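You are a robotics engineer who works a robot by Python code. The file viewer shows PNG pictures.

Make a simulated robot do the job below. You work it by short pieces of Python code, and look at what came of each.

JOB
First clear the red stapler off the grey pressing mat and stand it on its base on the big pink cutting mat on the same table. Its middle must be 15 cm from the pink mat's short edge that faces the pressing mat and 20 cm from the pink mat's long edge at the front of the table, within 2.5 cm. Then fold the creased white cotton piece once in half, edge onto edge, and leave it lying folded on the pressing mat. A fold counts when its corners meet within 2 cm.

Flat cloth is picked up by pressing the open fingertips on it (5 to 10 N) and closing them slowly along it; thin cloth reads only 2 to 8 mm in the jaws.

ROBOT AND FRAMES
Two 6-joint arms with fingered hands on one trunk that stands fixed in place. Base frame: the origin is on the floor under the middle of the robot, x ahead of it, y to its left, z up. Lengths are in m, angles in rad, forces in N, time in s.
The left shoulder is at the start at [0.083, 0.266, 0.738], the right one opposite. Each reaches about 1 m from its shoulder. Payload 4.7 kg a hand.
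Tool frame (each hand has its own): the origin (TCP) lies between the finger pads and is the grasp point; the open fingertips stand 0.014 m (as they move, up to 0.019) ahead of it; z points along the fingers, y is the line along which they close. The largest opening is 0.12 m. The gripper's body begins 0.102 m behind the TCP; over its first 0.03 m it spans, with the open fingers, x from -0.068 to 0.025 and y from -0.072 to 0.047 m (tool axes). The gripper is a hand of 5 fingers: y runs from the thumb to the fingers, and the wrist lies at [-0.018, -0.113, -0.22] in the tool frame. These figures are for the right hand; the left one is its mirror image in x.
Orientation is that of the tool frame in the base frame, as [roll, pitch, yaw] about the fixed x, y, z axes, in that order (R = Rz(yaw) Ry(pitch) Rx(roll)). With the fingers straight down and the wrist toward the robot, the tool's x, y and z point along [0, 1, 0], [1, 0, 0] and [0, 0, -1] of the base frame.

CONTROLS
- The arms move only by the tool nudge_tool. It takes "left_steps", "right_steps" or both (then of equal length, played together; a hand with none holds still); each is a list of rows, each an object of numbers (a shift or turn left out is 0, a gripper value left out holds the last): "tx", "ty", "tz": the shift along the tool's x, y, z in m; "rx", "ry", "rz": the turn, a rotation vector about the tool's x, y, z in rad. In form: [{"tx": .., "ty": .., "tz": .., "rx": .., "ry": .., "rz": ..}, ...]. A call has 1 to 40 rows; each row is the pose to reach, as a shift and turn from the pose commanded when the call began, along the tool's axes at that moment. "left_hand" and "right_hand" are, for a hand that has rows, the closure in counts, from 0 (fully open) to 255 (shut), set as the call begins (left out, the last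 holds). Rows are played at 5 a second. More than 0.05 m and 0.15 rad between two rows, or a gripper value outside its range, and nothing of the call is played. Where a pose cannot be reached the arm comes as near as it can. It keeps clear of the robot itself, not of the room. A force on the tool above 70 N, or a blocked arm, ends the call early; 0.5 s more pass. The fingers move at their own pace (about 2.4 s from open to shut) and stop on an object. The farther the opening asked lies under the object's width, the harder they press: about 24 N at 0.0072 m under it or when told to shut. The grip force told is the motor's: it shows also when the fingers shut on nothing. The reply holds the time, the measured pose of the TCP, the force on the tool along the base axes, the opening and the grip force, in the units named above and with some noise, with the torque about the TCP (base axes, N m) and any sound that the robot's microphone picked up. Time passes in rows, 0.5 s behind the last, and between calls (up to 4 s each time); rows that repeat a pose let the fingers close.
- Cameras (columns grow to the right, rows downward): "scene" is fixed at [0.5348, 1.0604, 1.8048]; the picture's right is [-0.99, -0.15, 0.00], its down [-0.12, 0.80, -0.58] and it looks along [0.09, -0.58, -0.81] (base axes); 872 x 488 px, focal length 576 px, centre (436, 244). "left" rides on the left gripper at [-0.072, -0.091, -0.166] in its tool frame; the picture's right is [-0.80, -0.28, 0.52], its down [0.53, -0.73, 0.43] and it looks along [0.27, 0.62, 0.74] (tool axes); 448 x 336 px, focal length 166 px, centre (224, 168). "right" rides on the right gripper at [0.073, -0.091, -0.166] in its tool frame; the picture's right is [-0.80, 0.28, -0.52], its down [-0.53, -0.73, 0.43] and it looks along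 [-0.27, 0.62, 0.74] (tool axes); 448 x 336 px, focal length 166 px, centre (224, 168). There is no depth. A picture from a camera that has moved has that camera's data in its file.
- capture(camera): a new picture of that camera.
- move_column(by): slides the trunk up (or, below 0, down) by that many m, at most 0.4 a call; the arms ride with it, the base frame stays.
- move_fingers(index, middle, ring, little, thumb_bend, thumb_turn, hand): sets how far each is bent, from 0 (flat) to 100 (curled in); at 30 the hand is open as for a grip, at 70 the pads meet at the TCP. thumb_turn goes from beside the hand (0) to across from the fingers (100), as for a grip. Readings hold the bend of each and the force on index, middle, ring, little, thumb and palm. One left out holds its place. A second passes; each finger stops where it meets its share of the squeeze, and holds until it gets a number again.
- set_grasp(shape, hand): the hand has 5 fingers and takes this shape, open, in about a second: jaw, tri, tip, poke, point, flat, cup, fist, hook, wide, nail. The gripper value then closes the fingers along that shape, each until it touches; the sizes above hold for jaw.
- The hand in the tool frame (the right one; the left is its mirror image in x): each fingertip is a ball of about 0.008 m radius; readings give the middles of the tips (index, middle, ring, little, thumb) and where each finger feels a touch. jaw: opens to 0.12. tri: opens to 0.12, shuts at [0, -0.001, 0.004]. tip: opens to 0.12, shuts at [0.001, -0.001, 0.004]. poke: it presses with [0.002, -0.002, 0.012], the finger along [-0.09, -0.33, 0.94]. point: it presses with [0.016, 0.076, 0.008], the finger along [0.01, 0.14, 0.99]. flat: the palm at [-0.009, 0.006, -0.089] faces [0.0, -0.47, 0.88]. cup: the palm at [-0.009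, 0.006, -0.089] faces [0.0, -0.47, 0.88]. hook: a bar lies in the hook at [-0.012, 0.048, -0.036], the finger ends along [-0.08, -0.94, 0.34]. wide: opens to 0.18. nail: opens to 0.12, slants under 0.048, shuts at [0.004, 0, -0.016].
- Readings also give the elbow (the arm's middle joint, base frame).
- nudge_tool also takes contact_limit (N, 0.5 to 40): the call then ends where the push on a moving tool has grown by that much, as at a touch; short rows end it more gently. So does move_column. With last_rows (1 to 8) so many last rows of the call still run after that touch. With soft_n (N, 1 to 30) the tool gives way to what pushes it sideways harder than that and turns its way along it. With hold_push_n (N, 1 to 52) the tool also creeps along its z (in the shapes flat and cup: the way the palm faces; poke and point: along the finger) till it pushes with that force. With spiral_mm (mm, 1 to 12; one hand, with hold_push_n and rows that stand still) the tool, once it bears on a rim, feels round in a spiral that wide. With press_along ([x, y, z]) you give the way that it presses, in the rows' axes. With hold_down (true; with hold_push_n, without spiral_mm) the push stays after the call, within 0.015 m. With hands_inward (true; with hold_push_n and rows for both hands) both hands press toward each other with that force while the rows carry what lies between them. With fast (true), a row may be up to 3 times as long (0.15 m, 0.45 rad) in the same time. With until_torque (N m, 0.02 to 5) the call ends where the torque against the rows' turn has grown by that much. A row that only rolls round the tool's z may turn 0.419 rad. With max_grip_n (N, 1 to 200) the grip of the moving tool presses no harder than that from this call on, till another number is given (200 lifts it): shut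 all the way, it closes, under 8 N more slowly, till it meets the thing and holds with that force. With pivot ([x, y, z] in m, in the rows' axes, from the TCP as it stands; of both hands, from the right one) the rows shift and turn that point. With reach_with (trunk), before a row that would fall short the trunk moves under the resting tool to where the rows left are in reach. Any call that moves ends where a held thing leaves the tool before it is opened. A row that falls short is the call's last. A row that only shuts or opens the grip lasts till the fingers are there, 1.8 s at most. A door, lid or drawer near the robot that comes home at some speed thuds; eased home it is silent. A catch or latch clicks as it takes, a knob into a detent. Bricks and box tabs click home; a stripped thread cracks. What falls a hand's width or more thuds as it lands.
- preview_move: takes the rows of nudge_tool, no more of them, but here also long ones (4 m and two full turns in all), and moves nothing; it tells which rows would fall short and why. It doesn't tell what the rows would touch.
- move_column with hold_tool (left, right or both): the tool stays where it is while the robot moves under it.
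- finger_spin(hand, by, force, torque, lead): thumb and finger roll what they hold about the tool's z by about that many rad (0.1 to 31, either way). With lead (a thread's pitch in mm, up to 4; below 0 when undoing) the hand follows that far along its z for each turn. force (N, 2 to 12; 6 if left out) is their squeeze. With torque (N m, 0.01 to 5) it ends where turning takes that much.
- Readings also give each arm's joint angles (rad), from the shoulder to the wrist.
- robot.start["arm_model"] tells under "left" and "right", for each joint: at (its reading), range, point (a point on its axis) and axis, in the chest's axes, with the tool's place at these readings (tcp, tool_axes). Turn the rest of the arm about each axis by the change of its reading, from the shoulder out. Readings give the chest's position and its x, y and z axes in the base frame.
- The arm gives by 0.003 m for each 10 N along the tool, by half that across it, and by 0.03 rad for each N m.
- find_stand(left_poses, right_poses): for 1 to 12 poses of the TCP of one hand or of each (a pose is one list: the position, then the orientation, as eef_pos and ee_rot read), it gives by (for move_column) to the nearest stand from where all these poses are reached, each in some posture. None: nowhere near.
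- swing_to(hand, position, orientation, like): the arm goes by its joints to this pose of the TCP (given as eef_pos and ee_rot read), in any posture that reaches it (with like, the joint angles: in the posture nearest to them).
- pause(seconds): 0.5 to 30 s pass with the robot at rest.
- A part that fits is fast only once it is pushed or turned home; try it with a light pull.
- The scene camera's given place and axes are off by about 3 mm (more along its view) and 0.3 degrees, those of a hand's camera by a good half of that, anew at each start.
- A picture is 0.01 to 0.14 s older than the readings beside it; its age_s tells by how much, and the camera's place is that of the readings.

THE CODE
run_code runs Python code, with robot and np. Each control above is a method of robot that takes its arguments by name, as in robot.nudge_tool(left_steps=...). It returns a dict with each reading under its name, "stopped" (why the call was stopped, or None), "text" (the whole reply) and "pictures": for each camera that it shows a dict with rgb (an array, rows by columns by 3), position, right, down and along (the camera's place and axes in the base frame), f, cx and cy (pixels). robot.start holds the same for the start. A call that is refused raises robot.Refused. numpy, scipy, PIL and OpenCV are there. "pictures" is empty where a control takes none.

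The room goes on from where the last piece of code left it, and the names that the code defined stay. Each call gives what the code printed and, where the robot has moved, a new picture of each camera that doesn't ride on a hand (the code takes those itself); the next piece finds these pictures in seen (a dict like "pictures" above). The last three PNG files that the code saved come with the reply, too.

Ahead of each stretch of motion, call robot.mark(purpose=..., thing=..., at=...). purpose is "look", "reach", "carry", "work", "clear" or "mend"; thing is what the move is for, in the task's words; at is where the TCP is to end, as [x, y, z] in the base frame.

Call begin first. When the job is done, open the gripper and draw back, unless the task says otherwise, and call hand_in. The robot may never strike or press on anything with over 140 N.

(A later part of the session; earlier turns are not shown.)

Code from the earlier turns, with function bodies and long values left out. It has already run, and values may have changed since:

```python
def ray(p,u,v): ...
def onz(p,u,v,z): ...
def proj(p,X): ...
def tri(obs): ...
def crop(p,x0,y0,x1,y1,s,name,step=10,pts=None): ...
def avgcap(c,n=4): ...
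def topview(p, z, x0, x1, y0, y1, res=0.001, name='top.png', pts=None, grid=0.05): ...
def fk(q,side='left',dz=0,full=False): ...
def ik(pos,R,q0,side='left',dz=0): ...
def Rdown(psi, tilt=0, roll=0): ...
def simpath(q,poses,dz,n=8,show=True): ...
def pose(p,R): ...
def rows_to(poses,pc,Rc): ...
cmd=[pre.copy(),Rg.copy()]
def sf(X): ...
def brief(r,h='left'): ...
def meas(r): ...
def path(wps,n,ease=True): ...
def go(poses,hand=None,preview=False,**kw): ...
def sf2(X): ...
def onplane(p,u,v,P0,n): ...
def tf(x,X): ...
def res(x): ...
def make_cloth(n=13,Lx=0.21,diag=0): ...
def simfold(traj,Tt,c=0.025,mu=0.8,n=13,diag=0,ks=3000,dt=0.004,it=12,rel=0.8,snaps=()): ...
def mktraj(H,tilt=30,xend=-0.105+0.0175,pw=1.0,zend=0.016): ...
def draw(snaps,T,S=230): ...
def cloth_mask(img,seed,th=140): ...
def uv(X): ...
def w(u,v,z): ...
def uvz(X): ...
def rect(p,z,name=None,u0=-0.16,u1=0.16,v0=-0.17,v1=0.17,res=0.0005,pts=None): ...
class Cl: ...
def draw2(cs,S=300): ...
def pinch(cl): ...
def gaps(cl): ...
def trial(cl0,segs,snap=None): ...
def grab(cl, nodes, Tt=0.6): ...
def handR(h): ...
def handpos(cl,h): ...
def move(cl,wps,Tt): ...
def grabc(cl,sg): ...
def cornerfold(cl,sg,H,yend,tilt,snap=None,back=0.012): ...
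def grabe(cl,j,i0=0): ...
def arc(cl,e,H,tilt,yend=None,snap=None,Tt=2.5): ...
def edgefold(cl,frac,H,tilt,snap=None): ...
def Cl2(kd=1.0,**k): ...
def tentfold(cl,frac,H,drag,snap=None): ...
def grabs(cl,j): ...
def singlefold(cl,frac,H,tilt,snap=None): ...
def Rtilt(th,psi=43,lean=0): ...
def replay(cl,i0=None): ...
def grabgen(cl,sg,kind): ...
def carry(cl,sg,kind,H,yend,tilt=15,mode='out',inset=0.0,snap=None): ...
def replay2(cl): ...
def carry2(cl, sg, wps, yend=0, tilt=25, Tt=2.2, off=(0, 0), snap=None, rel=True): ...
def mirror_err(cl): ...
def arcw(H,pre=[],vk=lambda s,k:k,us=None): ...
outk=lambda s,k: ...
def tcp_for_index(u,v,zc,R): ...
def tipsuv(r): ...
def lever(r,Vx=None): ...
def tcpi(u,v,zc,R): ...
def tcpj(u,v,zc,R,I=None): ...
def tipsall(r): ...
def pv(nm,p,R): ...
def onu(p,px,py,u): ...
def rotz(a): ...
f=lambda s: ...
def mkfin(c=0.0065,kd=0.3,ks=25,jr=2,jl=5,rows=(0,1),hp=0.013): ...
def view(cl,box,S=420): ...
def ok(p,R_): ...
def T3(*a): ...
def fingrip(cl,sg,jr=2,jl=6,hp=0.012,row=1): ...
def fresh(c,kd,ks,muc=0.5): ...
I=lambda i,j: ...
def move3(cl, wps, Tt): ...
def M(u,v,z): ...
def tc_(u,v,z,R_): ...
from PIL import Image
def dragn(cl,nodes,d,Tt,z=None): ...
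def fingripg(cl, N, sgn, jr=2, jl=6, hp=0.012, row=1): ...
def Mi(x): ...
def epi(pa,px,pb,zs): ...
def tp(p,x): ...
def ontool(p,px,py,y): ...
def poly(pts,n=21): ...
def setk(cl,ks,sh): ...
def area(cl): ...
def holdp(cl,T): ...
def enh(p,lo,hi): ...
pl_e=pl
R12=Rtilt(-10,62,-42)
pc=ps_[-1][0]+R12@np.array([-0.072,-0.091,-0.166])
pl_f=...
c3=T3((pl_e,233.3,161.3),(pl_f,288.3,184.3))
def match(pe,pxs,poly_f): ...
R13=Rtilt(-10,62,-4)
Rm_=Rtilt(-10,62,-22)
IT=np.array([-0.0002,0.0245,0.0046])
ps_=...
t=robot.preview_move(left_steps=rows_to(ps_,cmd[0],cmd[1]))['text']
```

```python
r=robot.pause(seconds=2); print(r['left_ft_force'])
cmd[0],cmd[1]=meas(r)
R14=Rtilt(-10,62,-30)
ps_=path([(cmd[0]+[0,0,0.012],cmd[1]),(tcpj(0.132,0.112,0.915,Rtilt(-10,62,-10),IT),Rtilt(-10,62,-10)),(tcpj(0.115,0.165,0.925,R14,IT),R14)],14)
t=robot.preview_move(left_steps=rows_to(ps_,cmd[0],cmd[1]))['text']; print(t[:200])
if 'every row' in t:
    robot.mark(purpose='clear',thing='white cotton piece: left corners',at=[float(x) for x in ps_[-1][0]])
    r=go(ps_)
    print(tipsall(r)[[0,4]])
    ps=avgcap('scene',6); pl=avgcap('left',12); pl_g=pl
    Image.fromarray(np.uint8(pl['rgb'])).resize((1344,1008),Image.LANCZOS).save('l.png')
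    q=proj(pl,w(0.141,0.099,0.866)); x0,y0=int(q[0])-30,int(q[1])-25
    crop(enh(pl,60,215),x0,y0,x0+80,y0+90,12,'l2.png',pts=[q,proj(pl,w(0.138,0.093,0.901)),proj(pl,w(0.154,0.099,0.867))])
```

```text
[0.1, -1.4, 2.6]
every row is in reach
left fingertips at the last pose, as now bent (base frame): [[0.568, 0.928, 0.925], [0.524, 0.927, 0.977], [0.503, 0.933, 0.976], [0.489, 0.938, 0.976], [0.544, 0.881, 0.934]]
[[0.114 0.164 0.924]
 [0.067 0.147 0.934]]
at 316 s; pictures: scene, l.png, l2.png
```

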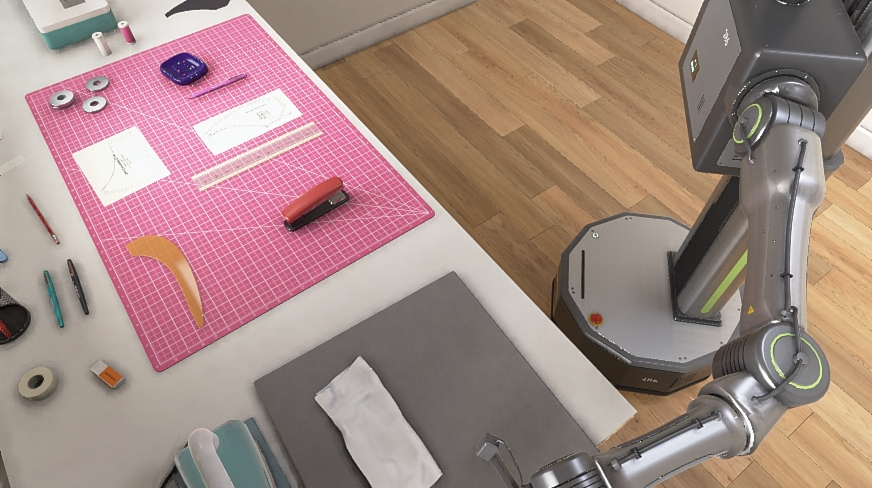

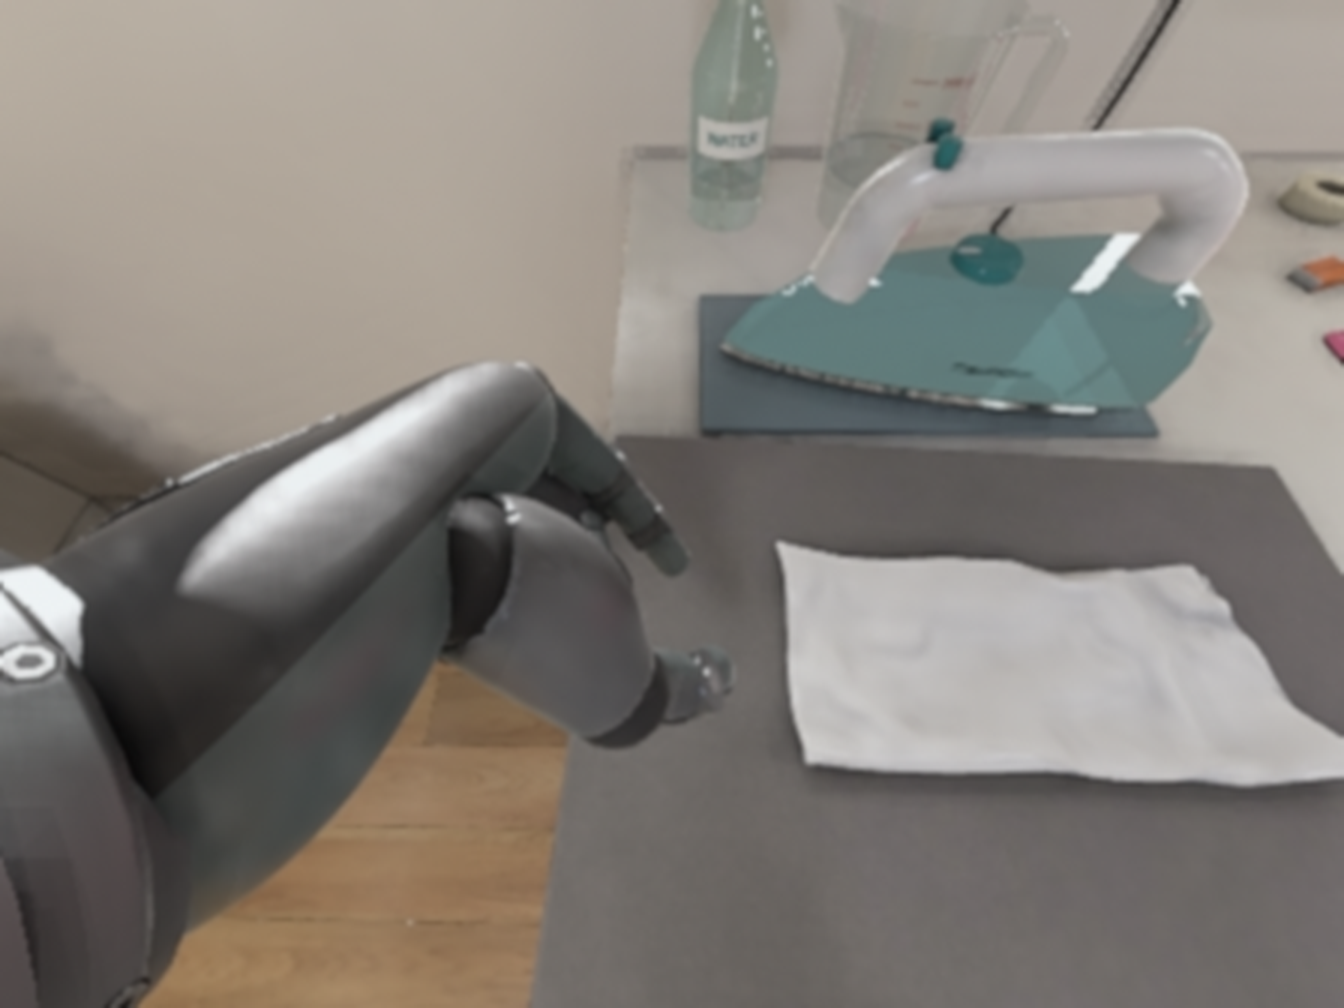

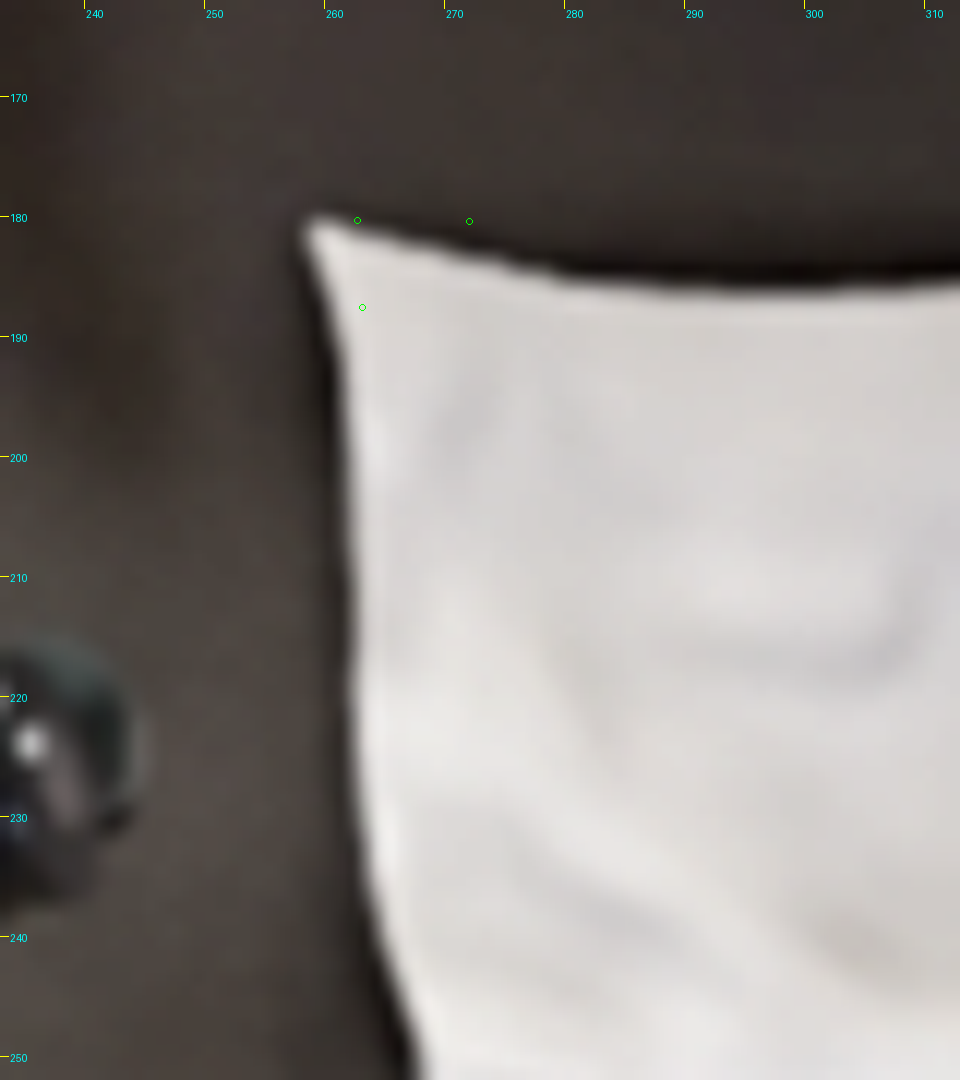

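```python
for z in (0.865,0.87,0.875): print('c3',z,uv(onz(pl_g,258.2,179.7,z)))
R15=Rtilt(-12,92,0); Rm_=Rtilt(-11,76,-14); cu,cv=0.112,0.062
ps_=path([(tcpj(0.113,0.115,0.92,Rm_,IT),Rm_),(tcpj(cu,cv,0.895,R15,IT),R15)],11)
t=robot.preview_move(left_steps=rows_to(ps_,cmd[0],cmd[1]))['text']; print(t[:200])
if 'every row' in t:
    robot.mark(purpose='reach',thing='white cotton piece: upper layer near the left corner',at=[float(x) for x in tcpj(cu,cv,0.873,R15,IT)])
    r=go(ps_)
    print(tipsall(r)[[0,4]])
    pl=avgcap('left',12); pl_h=pl
    q=proj(pl,w(0.141,0.099,0.866)); x0,y0=int(q[0])-30,int(q[1])-25
    crop(enh(pl,50,200),x0,y0,x0+70,y0+70,14,'l2.png',pts=[q]+[proj(pl,onz(pl_g,258.2,179.7,z)) for z in (0.865,0.875,0.885)])
```

```text
c3 0.865 [0.156 0.106]
c3 0.87 [0.153 0.107]
c3 0.875 [0.151 0.108]
every row is in reach
left fingertips at the last pose, as now bent (base frame): [[0.636, 0.849, 0.894], [0.627, 0.833, 0.96], [0.607, 0.83, 0.971], [0.594, 0.829, 0.978], [0.638, 0.798, 0.906]]
[[0.11  0.062 0.895]
 [0.078 0.023 0.907]]
at 319 s; pictures: scene, l2.png
```

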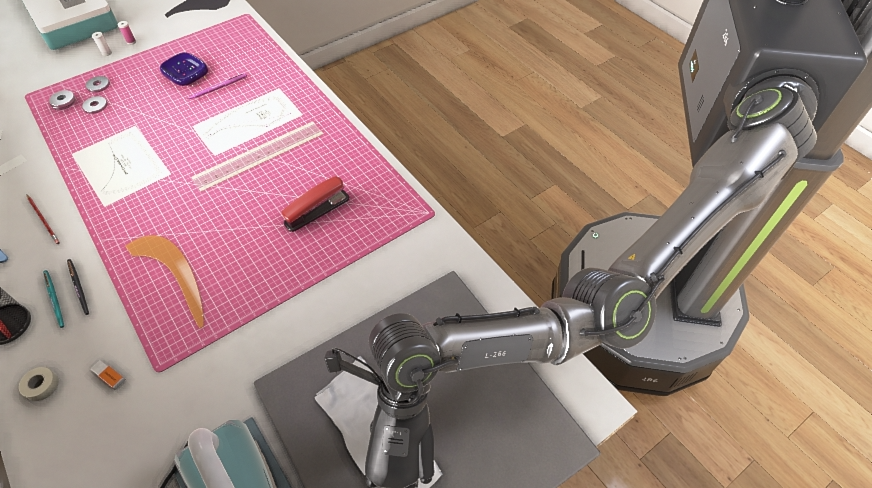

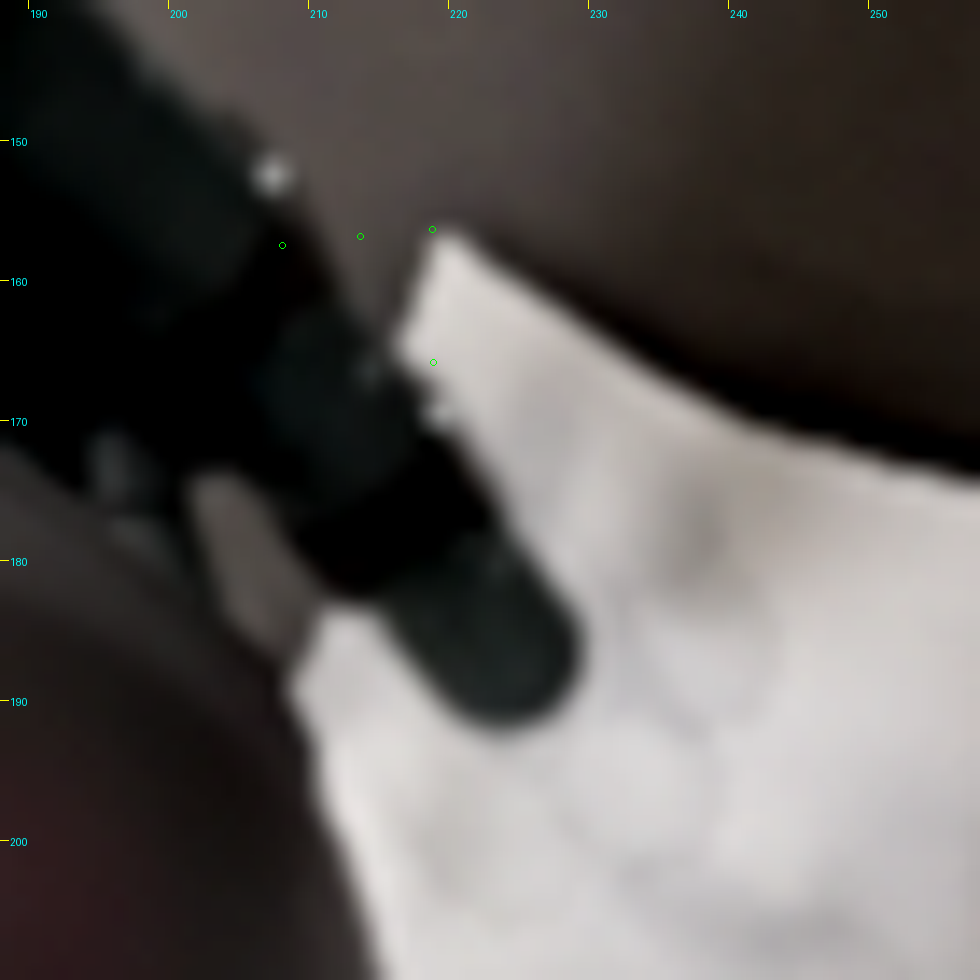

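```python
zs=[0.888,0.882,0.879,0.877,0.875,0.873,0.871,0.869,0.867]
r=go([(tcpj(cu,cv,z,R15,IT),R15) for z in zs],contact_limit=2.5)
print(r['stopped'],r['left_ft_force'],tipsall(r)[[0,4]])
if r['stopped']:
    p0=cmd[0].copy(); R_=cmd[1]; dd=w(-0.011,-0.005,0)-w(0,0,0)
    robot.mark(purpose='work',thing='white cotton piece: draw the upper layer back until the left corners meet',at=[float(x) for x in p0+dd])
    r=go([(p0,R_)]*2+[(p0+dd*s,R_) for s in (0.12,0.32,0.55,0.8,1.0)],hold_push_n=3,hold_down=True)
    print(r['stopped'],r['left_ft_force'],tipsall(r)[[0,4]])
    ps=avgcap('scene',6); pl=avgcap('left',12); pl_i=pl
    q=proj(pl,w(0.141,0.099,0.866)); x0,y0=int(q[0])-30,int(q[1])-25
    crop(enh(pl,50,200),x0,y0,x0+70,y0+70,14,'l2.png',pts=[q,proj(pl,w(0.156,0.106,0.865))])
    rect(pl,0.866,'r.png',u0=0.0,u1=0.22,v0=-0.18,v1=0.17,res=0.0003)
```

```text
stopped in row 9 (left hand): the force on the tool changed by as much as was asked; the commanded pose now lies on the row's line, as far along as the tool got [0.4, 0.8, 1.8] [[0.112 0.064 0.872]
 [0.08  0.025 0.883]]
None [1.2, 1.2, 2.6] [[0.103 0.059 0.872]
 [0.069 0.02  0.884]]
at 323 s; pictures: scene, l2.png, r.png
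```

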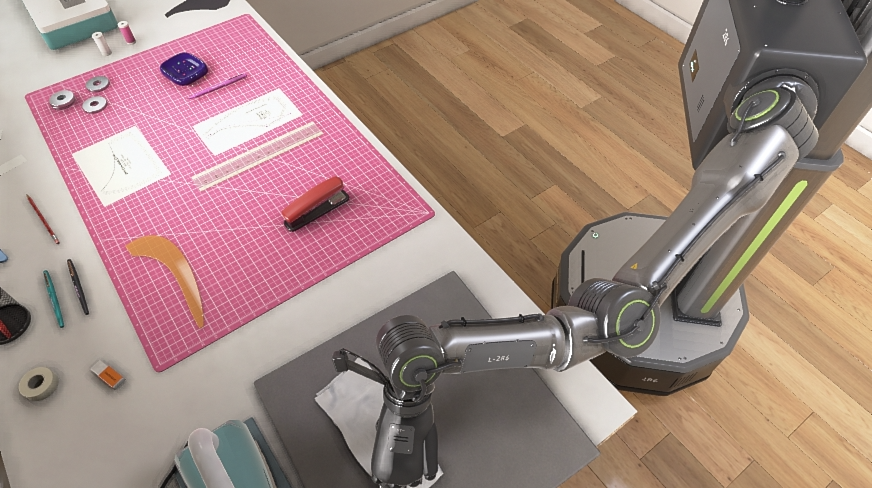

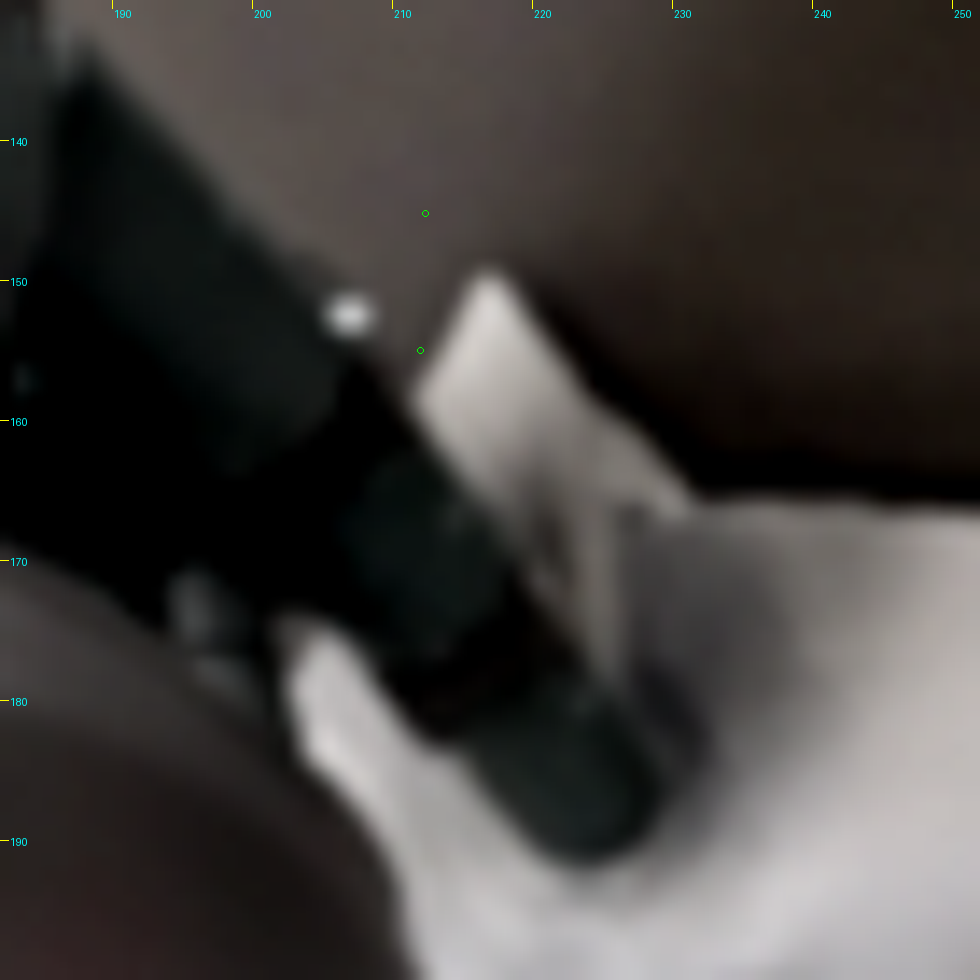

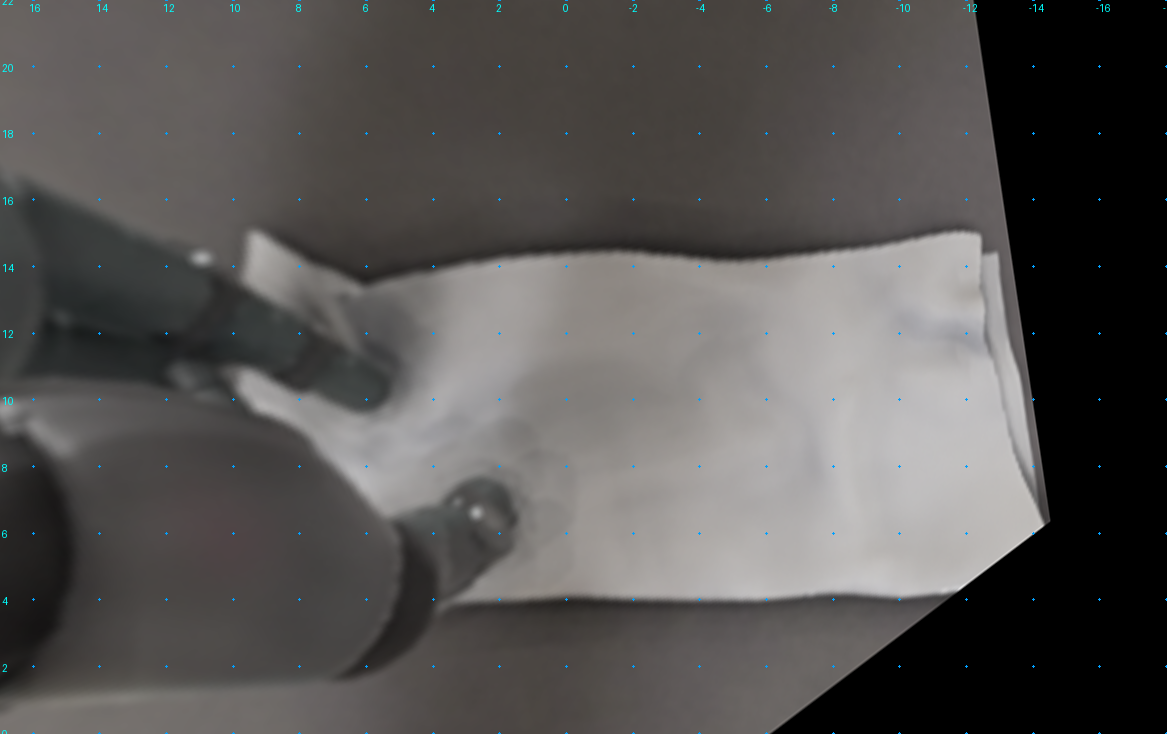

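```python
cmd[0],cmd[1]=meas(r)
R16=Rtilt(-11,88,-3)
ps_=path([(cmd[0]+[0,0,0.014],cmd[1]),(tcpj(0.098,0.072,0.912,R16,IT),R16)],7)
robot.mark(purpose='clear',thing='white cotton piece: left corners',at=[float(x) for x in tcpj(0.105,0.18,0.93,R14,IT)])
r=go(ps_)
print(tipsall(r)[[0,4]])
ps=avgcap('scene',6); pl=avgcap('left',12); pl_j=pl
q=proj(pl,w(0.141,0.099,0.866)); x0,y0=int(q[0])-30,int(q[1])-25
crop(enh(pl,50,200),x0,y0,x0+70,y0+70,14,'l2.png',pts=[q,proj(pl,w(0.156,0.106,0.865))])
rect(pl,0.866,'r.png',u0=0.0,u1=0.22,v0=-0.18,v1=0.17,res=0.0003)
```

```text
[[0.098 0.073 0.909]
 [0.062 0.036 0.921]]
at 325 s; pictures: scene, l2.png, r.png
```

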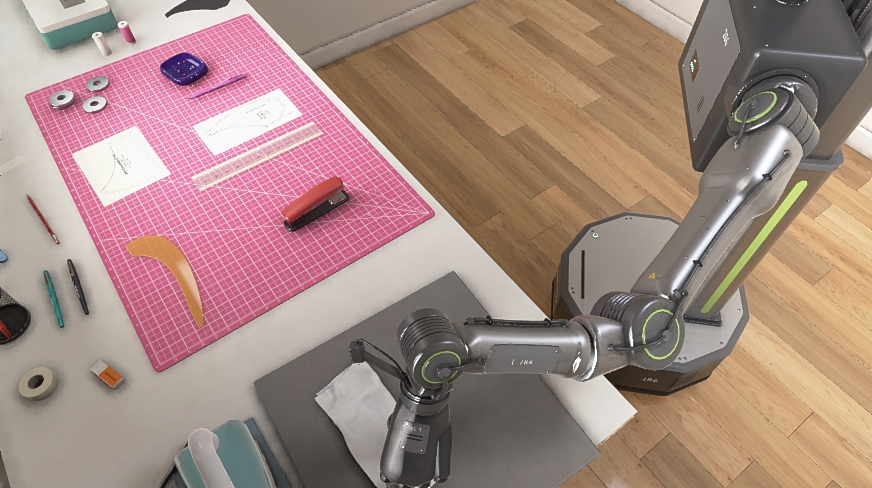

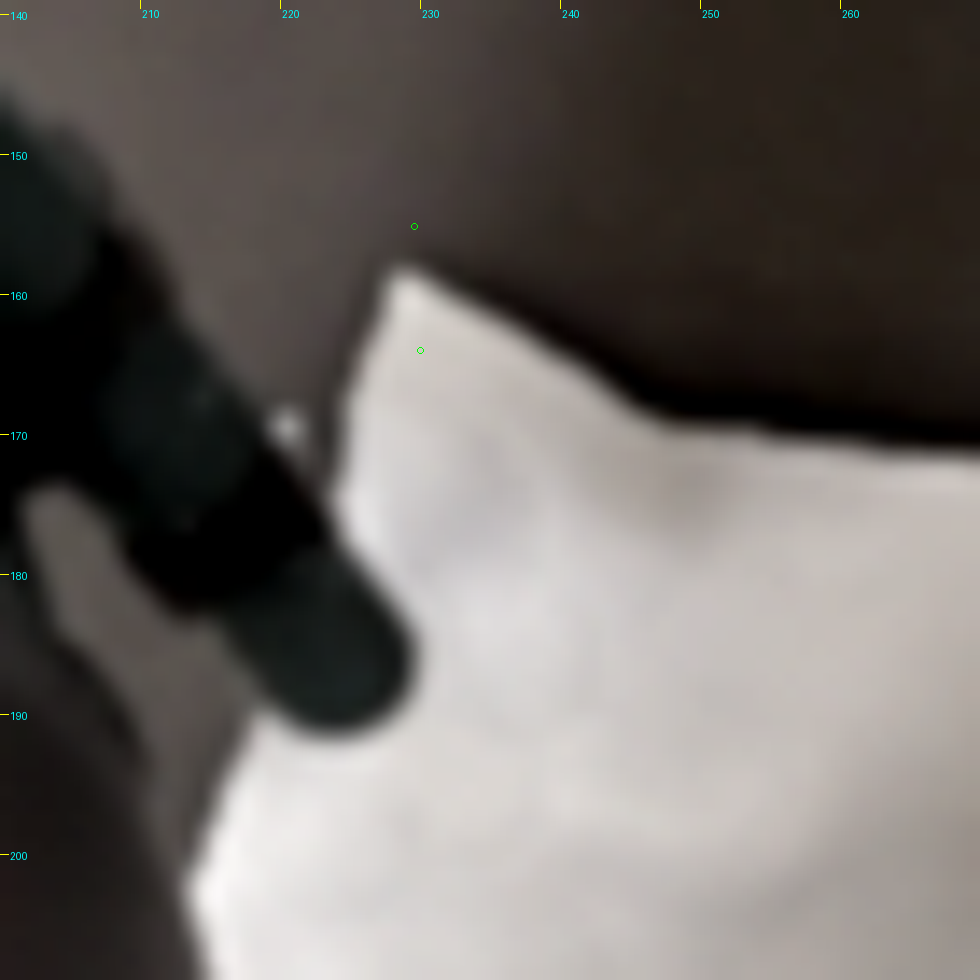

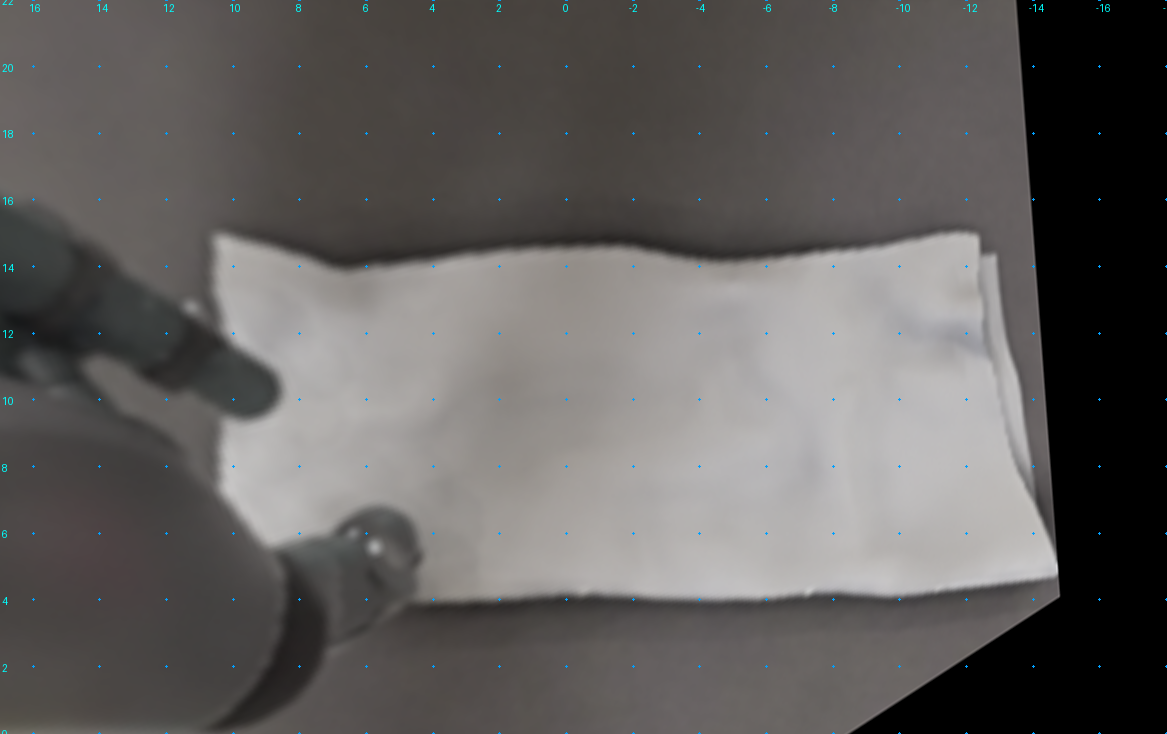

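```python
R12=Rtilt(-10,62,-42); Rm_=Rtilt(-11,75,-22)
ps_=path([(tc_(0.085,0.135,0.945,Rm_),Rm_),(tc_(0.075,0.205,0.955,R12),R12)],13)
t=robot.preview_move(left_steps=rows_to(ps_,cmd[0],cmd[1]))['text']; print(t[:200])
if 'every row' in t:
    robot.mark(purpose='clear',thing='white cotton piece',at=[float(x) for x in ps_[-1][0]])
    r=go(ps_,hand=0)
    brief(r); print(tipsall(r))
    ps=avgcap('scene',8); pl=avgcap('left',16); pl_k=pl
    crop(ps,280,330,480,488,6,'s.png')
    Image.fromarray(np.uint8(pl['rgb'])).resize((1344,1008),Image.LANCZOS).save('l.png')
    q=proj(pl,w(0.142,0.099,0.865)); x0,y0=int(q[0])-25,int(q[1])-20
    crop(enh(pl,60,215),x0,y0,x0+70,y0+80,14,'l2.png',pts=[q]+[proj(pl,onz(pl_j,228.3,157.5,z)) for z in (0.865,0.875,0.885)])
```

```text
every row is in reach
left fingertips at the last pose, as now bent (base frame): [[0.523, 0.951, 0.949], [0.47, 0.953, 0.992], [0.448, 0.959, 0.987], [0.434, 0.963, 0.984], [0.498, 0.905, 0.959]]
t 328.0 stopped None
   eef_pos [0.5099, 0.9325, 0.9559]
   ee_rot [-2.908, 0.717, 2.812]
   ft_force [-0.2, -0.3, -0.5]
   wrist_torque [0.03, 0.0, -0.04]
   opening 0.1177
   finger_force 0.1
   bend [30.0, 93.0, 95.0, 96.0, 25.0, 97.0]
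   finger forces [0.0, 0.0, 0.0, 0.0, 0.1, 0.0]
   fingertips [[0.0001, 0.0682, 0.0027], [0.0109, -0.0049, -0.0568], [0.0294, -0.008, -0.0657], [0.0434, -0.0102, -0.0733], [0.0003, -0.0688, 0.0015]]
   joint angles [-0.058, 1.588, 0.0, 0.894, 2.049, -0.824, 0.527]
  > left joints allow a turn about the tool's z of: [0.698, -1.047]
[[0.14  0.23  0.942]
 [0.063 0.254 0.991]
 [0.052 0.271 0.986]
 [0.044 0.285 0.983]
 [0.013 0.187 0.967]]
at 328 s; pictures: scene, s.png, l.png, l2.png
```

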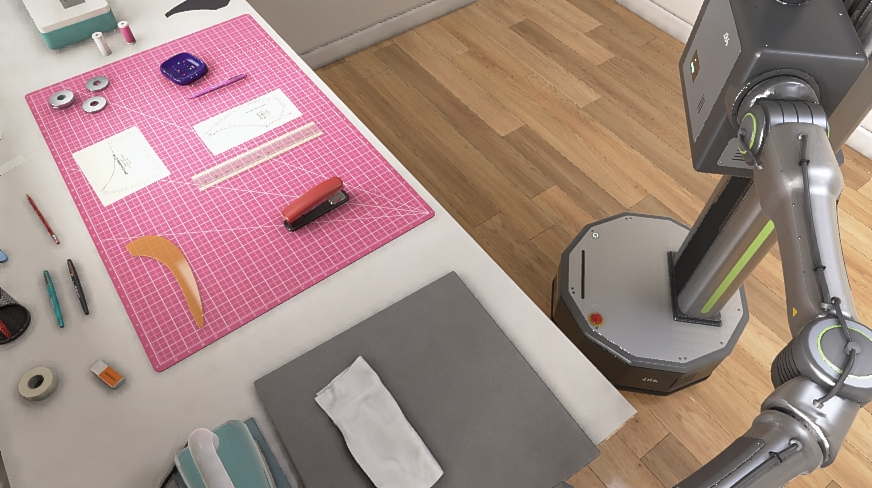

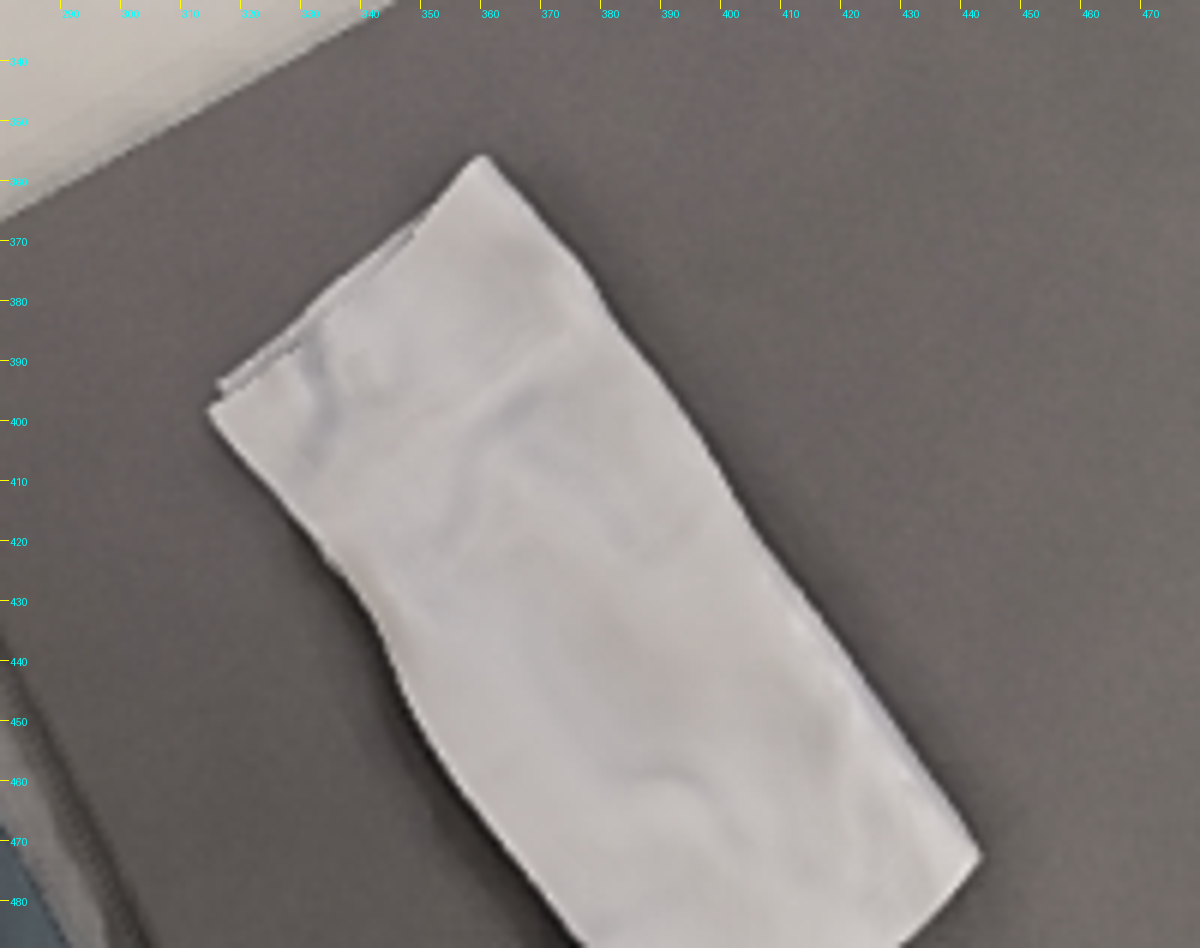

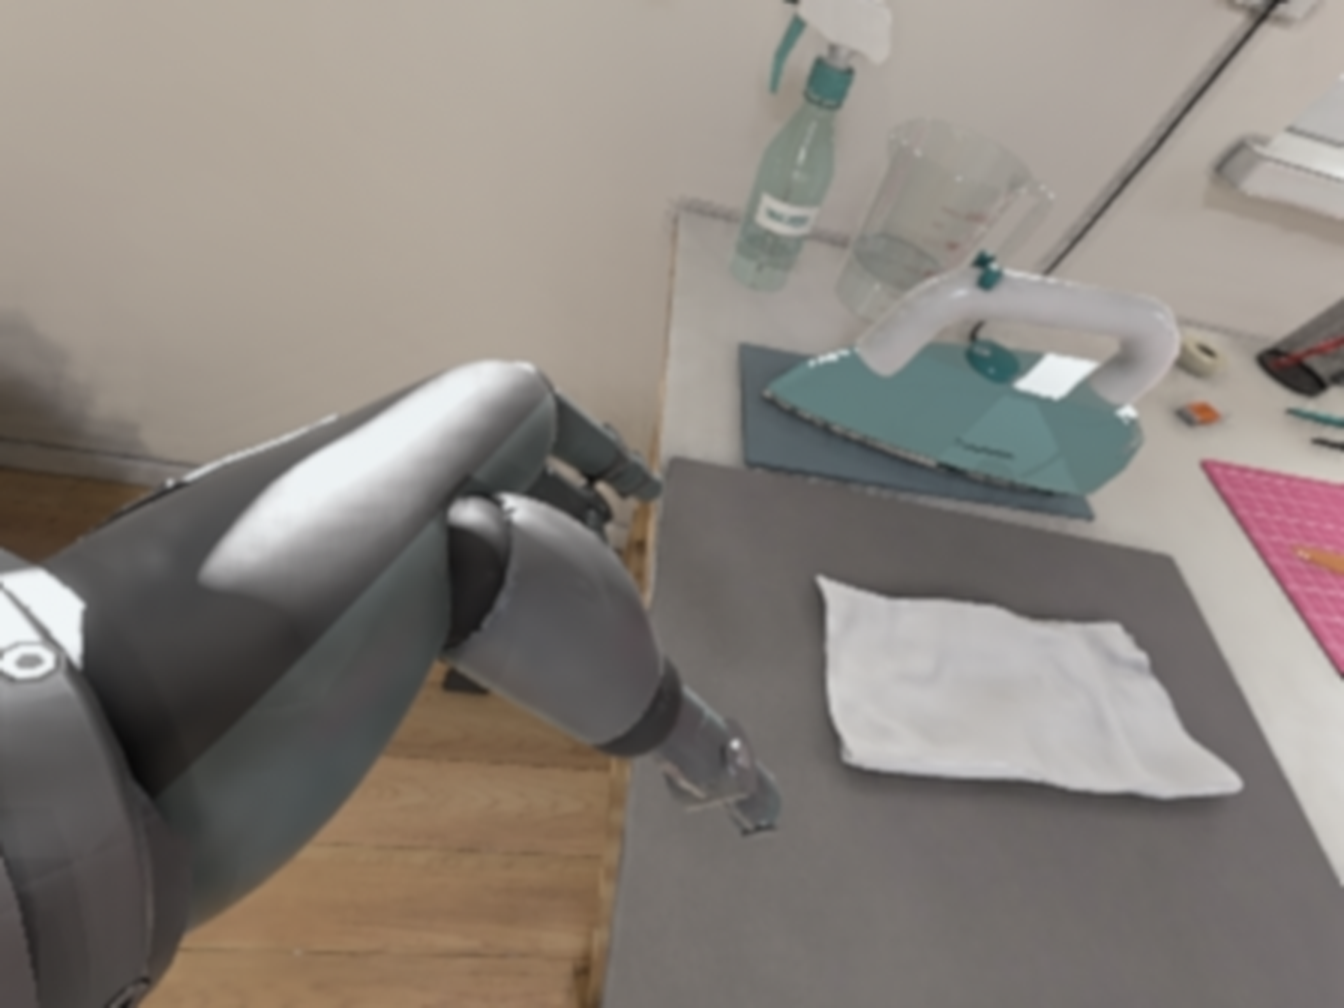

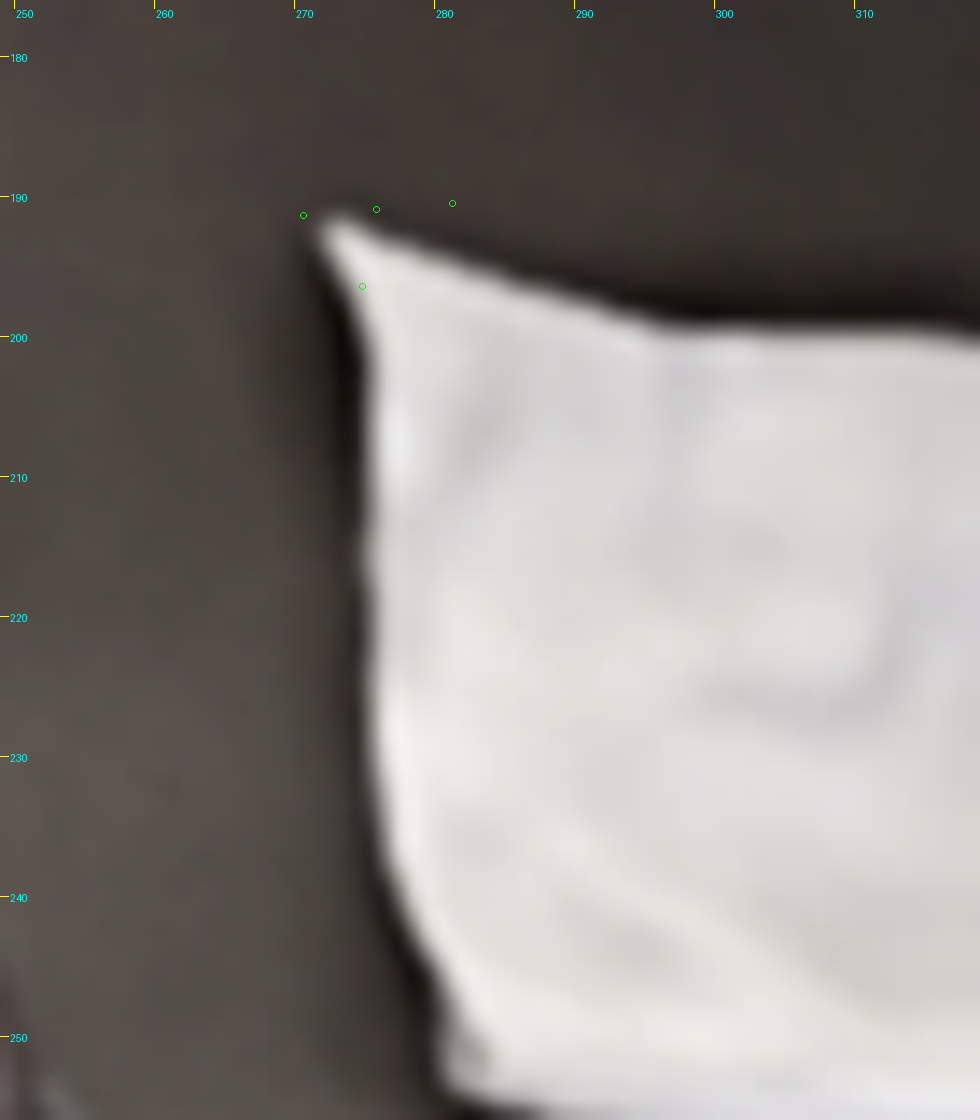

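```python
print('c3',T3((pl_j,228.3,157.7),(pl_k,272,191.3)))
Rf=Rtilt(-10,55,-25)
pf=w(-0.05,0.20,1.09)
ps_=path([(pf,Rf)],10)
t=robot.preview_move(left_steps=rows_to(ps_,cmd[0],cmd[1]))['text']; print(t[:200])
if 'every row' in t:
    robot.mark(purpose='clear',thing='white cotton piece',at=[float(x) for x in pf])
    r=go(ps_)
    brief(r)
ps=avgcap('scene',10); pl=avgcap('left',10)
s0=robot.start['pictures']['scene']['rgb']
Image.fromarray(np.vstack([s0,ps['rgb']])).save('cmp.png')
Image.fromarray(np.uint8(pl['rgb'])).resize((1344,1008),Image.LANCZOS).save('l.png')
crop(ps,230,130,460,330,5,'s.png')
print('c1',uv(onz(ps,314.3,398.3,0.867)),'c2',uv(onz(ps,315.8,393.8,0.864)))
for nm,a,b in (('mat corner far right',(254,379.5),(253.5,382)),):
    print(nm)
```

```text
c3 (array([0.151, 0.105, 0.868]), array([[-0. , -0.1],
       [ 0. ,  0.1]]))
left hand would fall short: row 4, 5, 6, 7, 8, 9, 10 (row 4: the arm can't take that pose from this posture; short by 0.012 m and 0.017 rad; the last pose is in reach with the trunk moved by 0.25 m; w
c1 [ 0.151 -0.123] c2 [ 0.146 -0.13 ]
mat corner far right
at 328 s; pictures: scene, cmp.png, l.png, s.png
```

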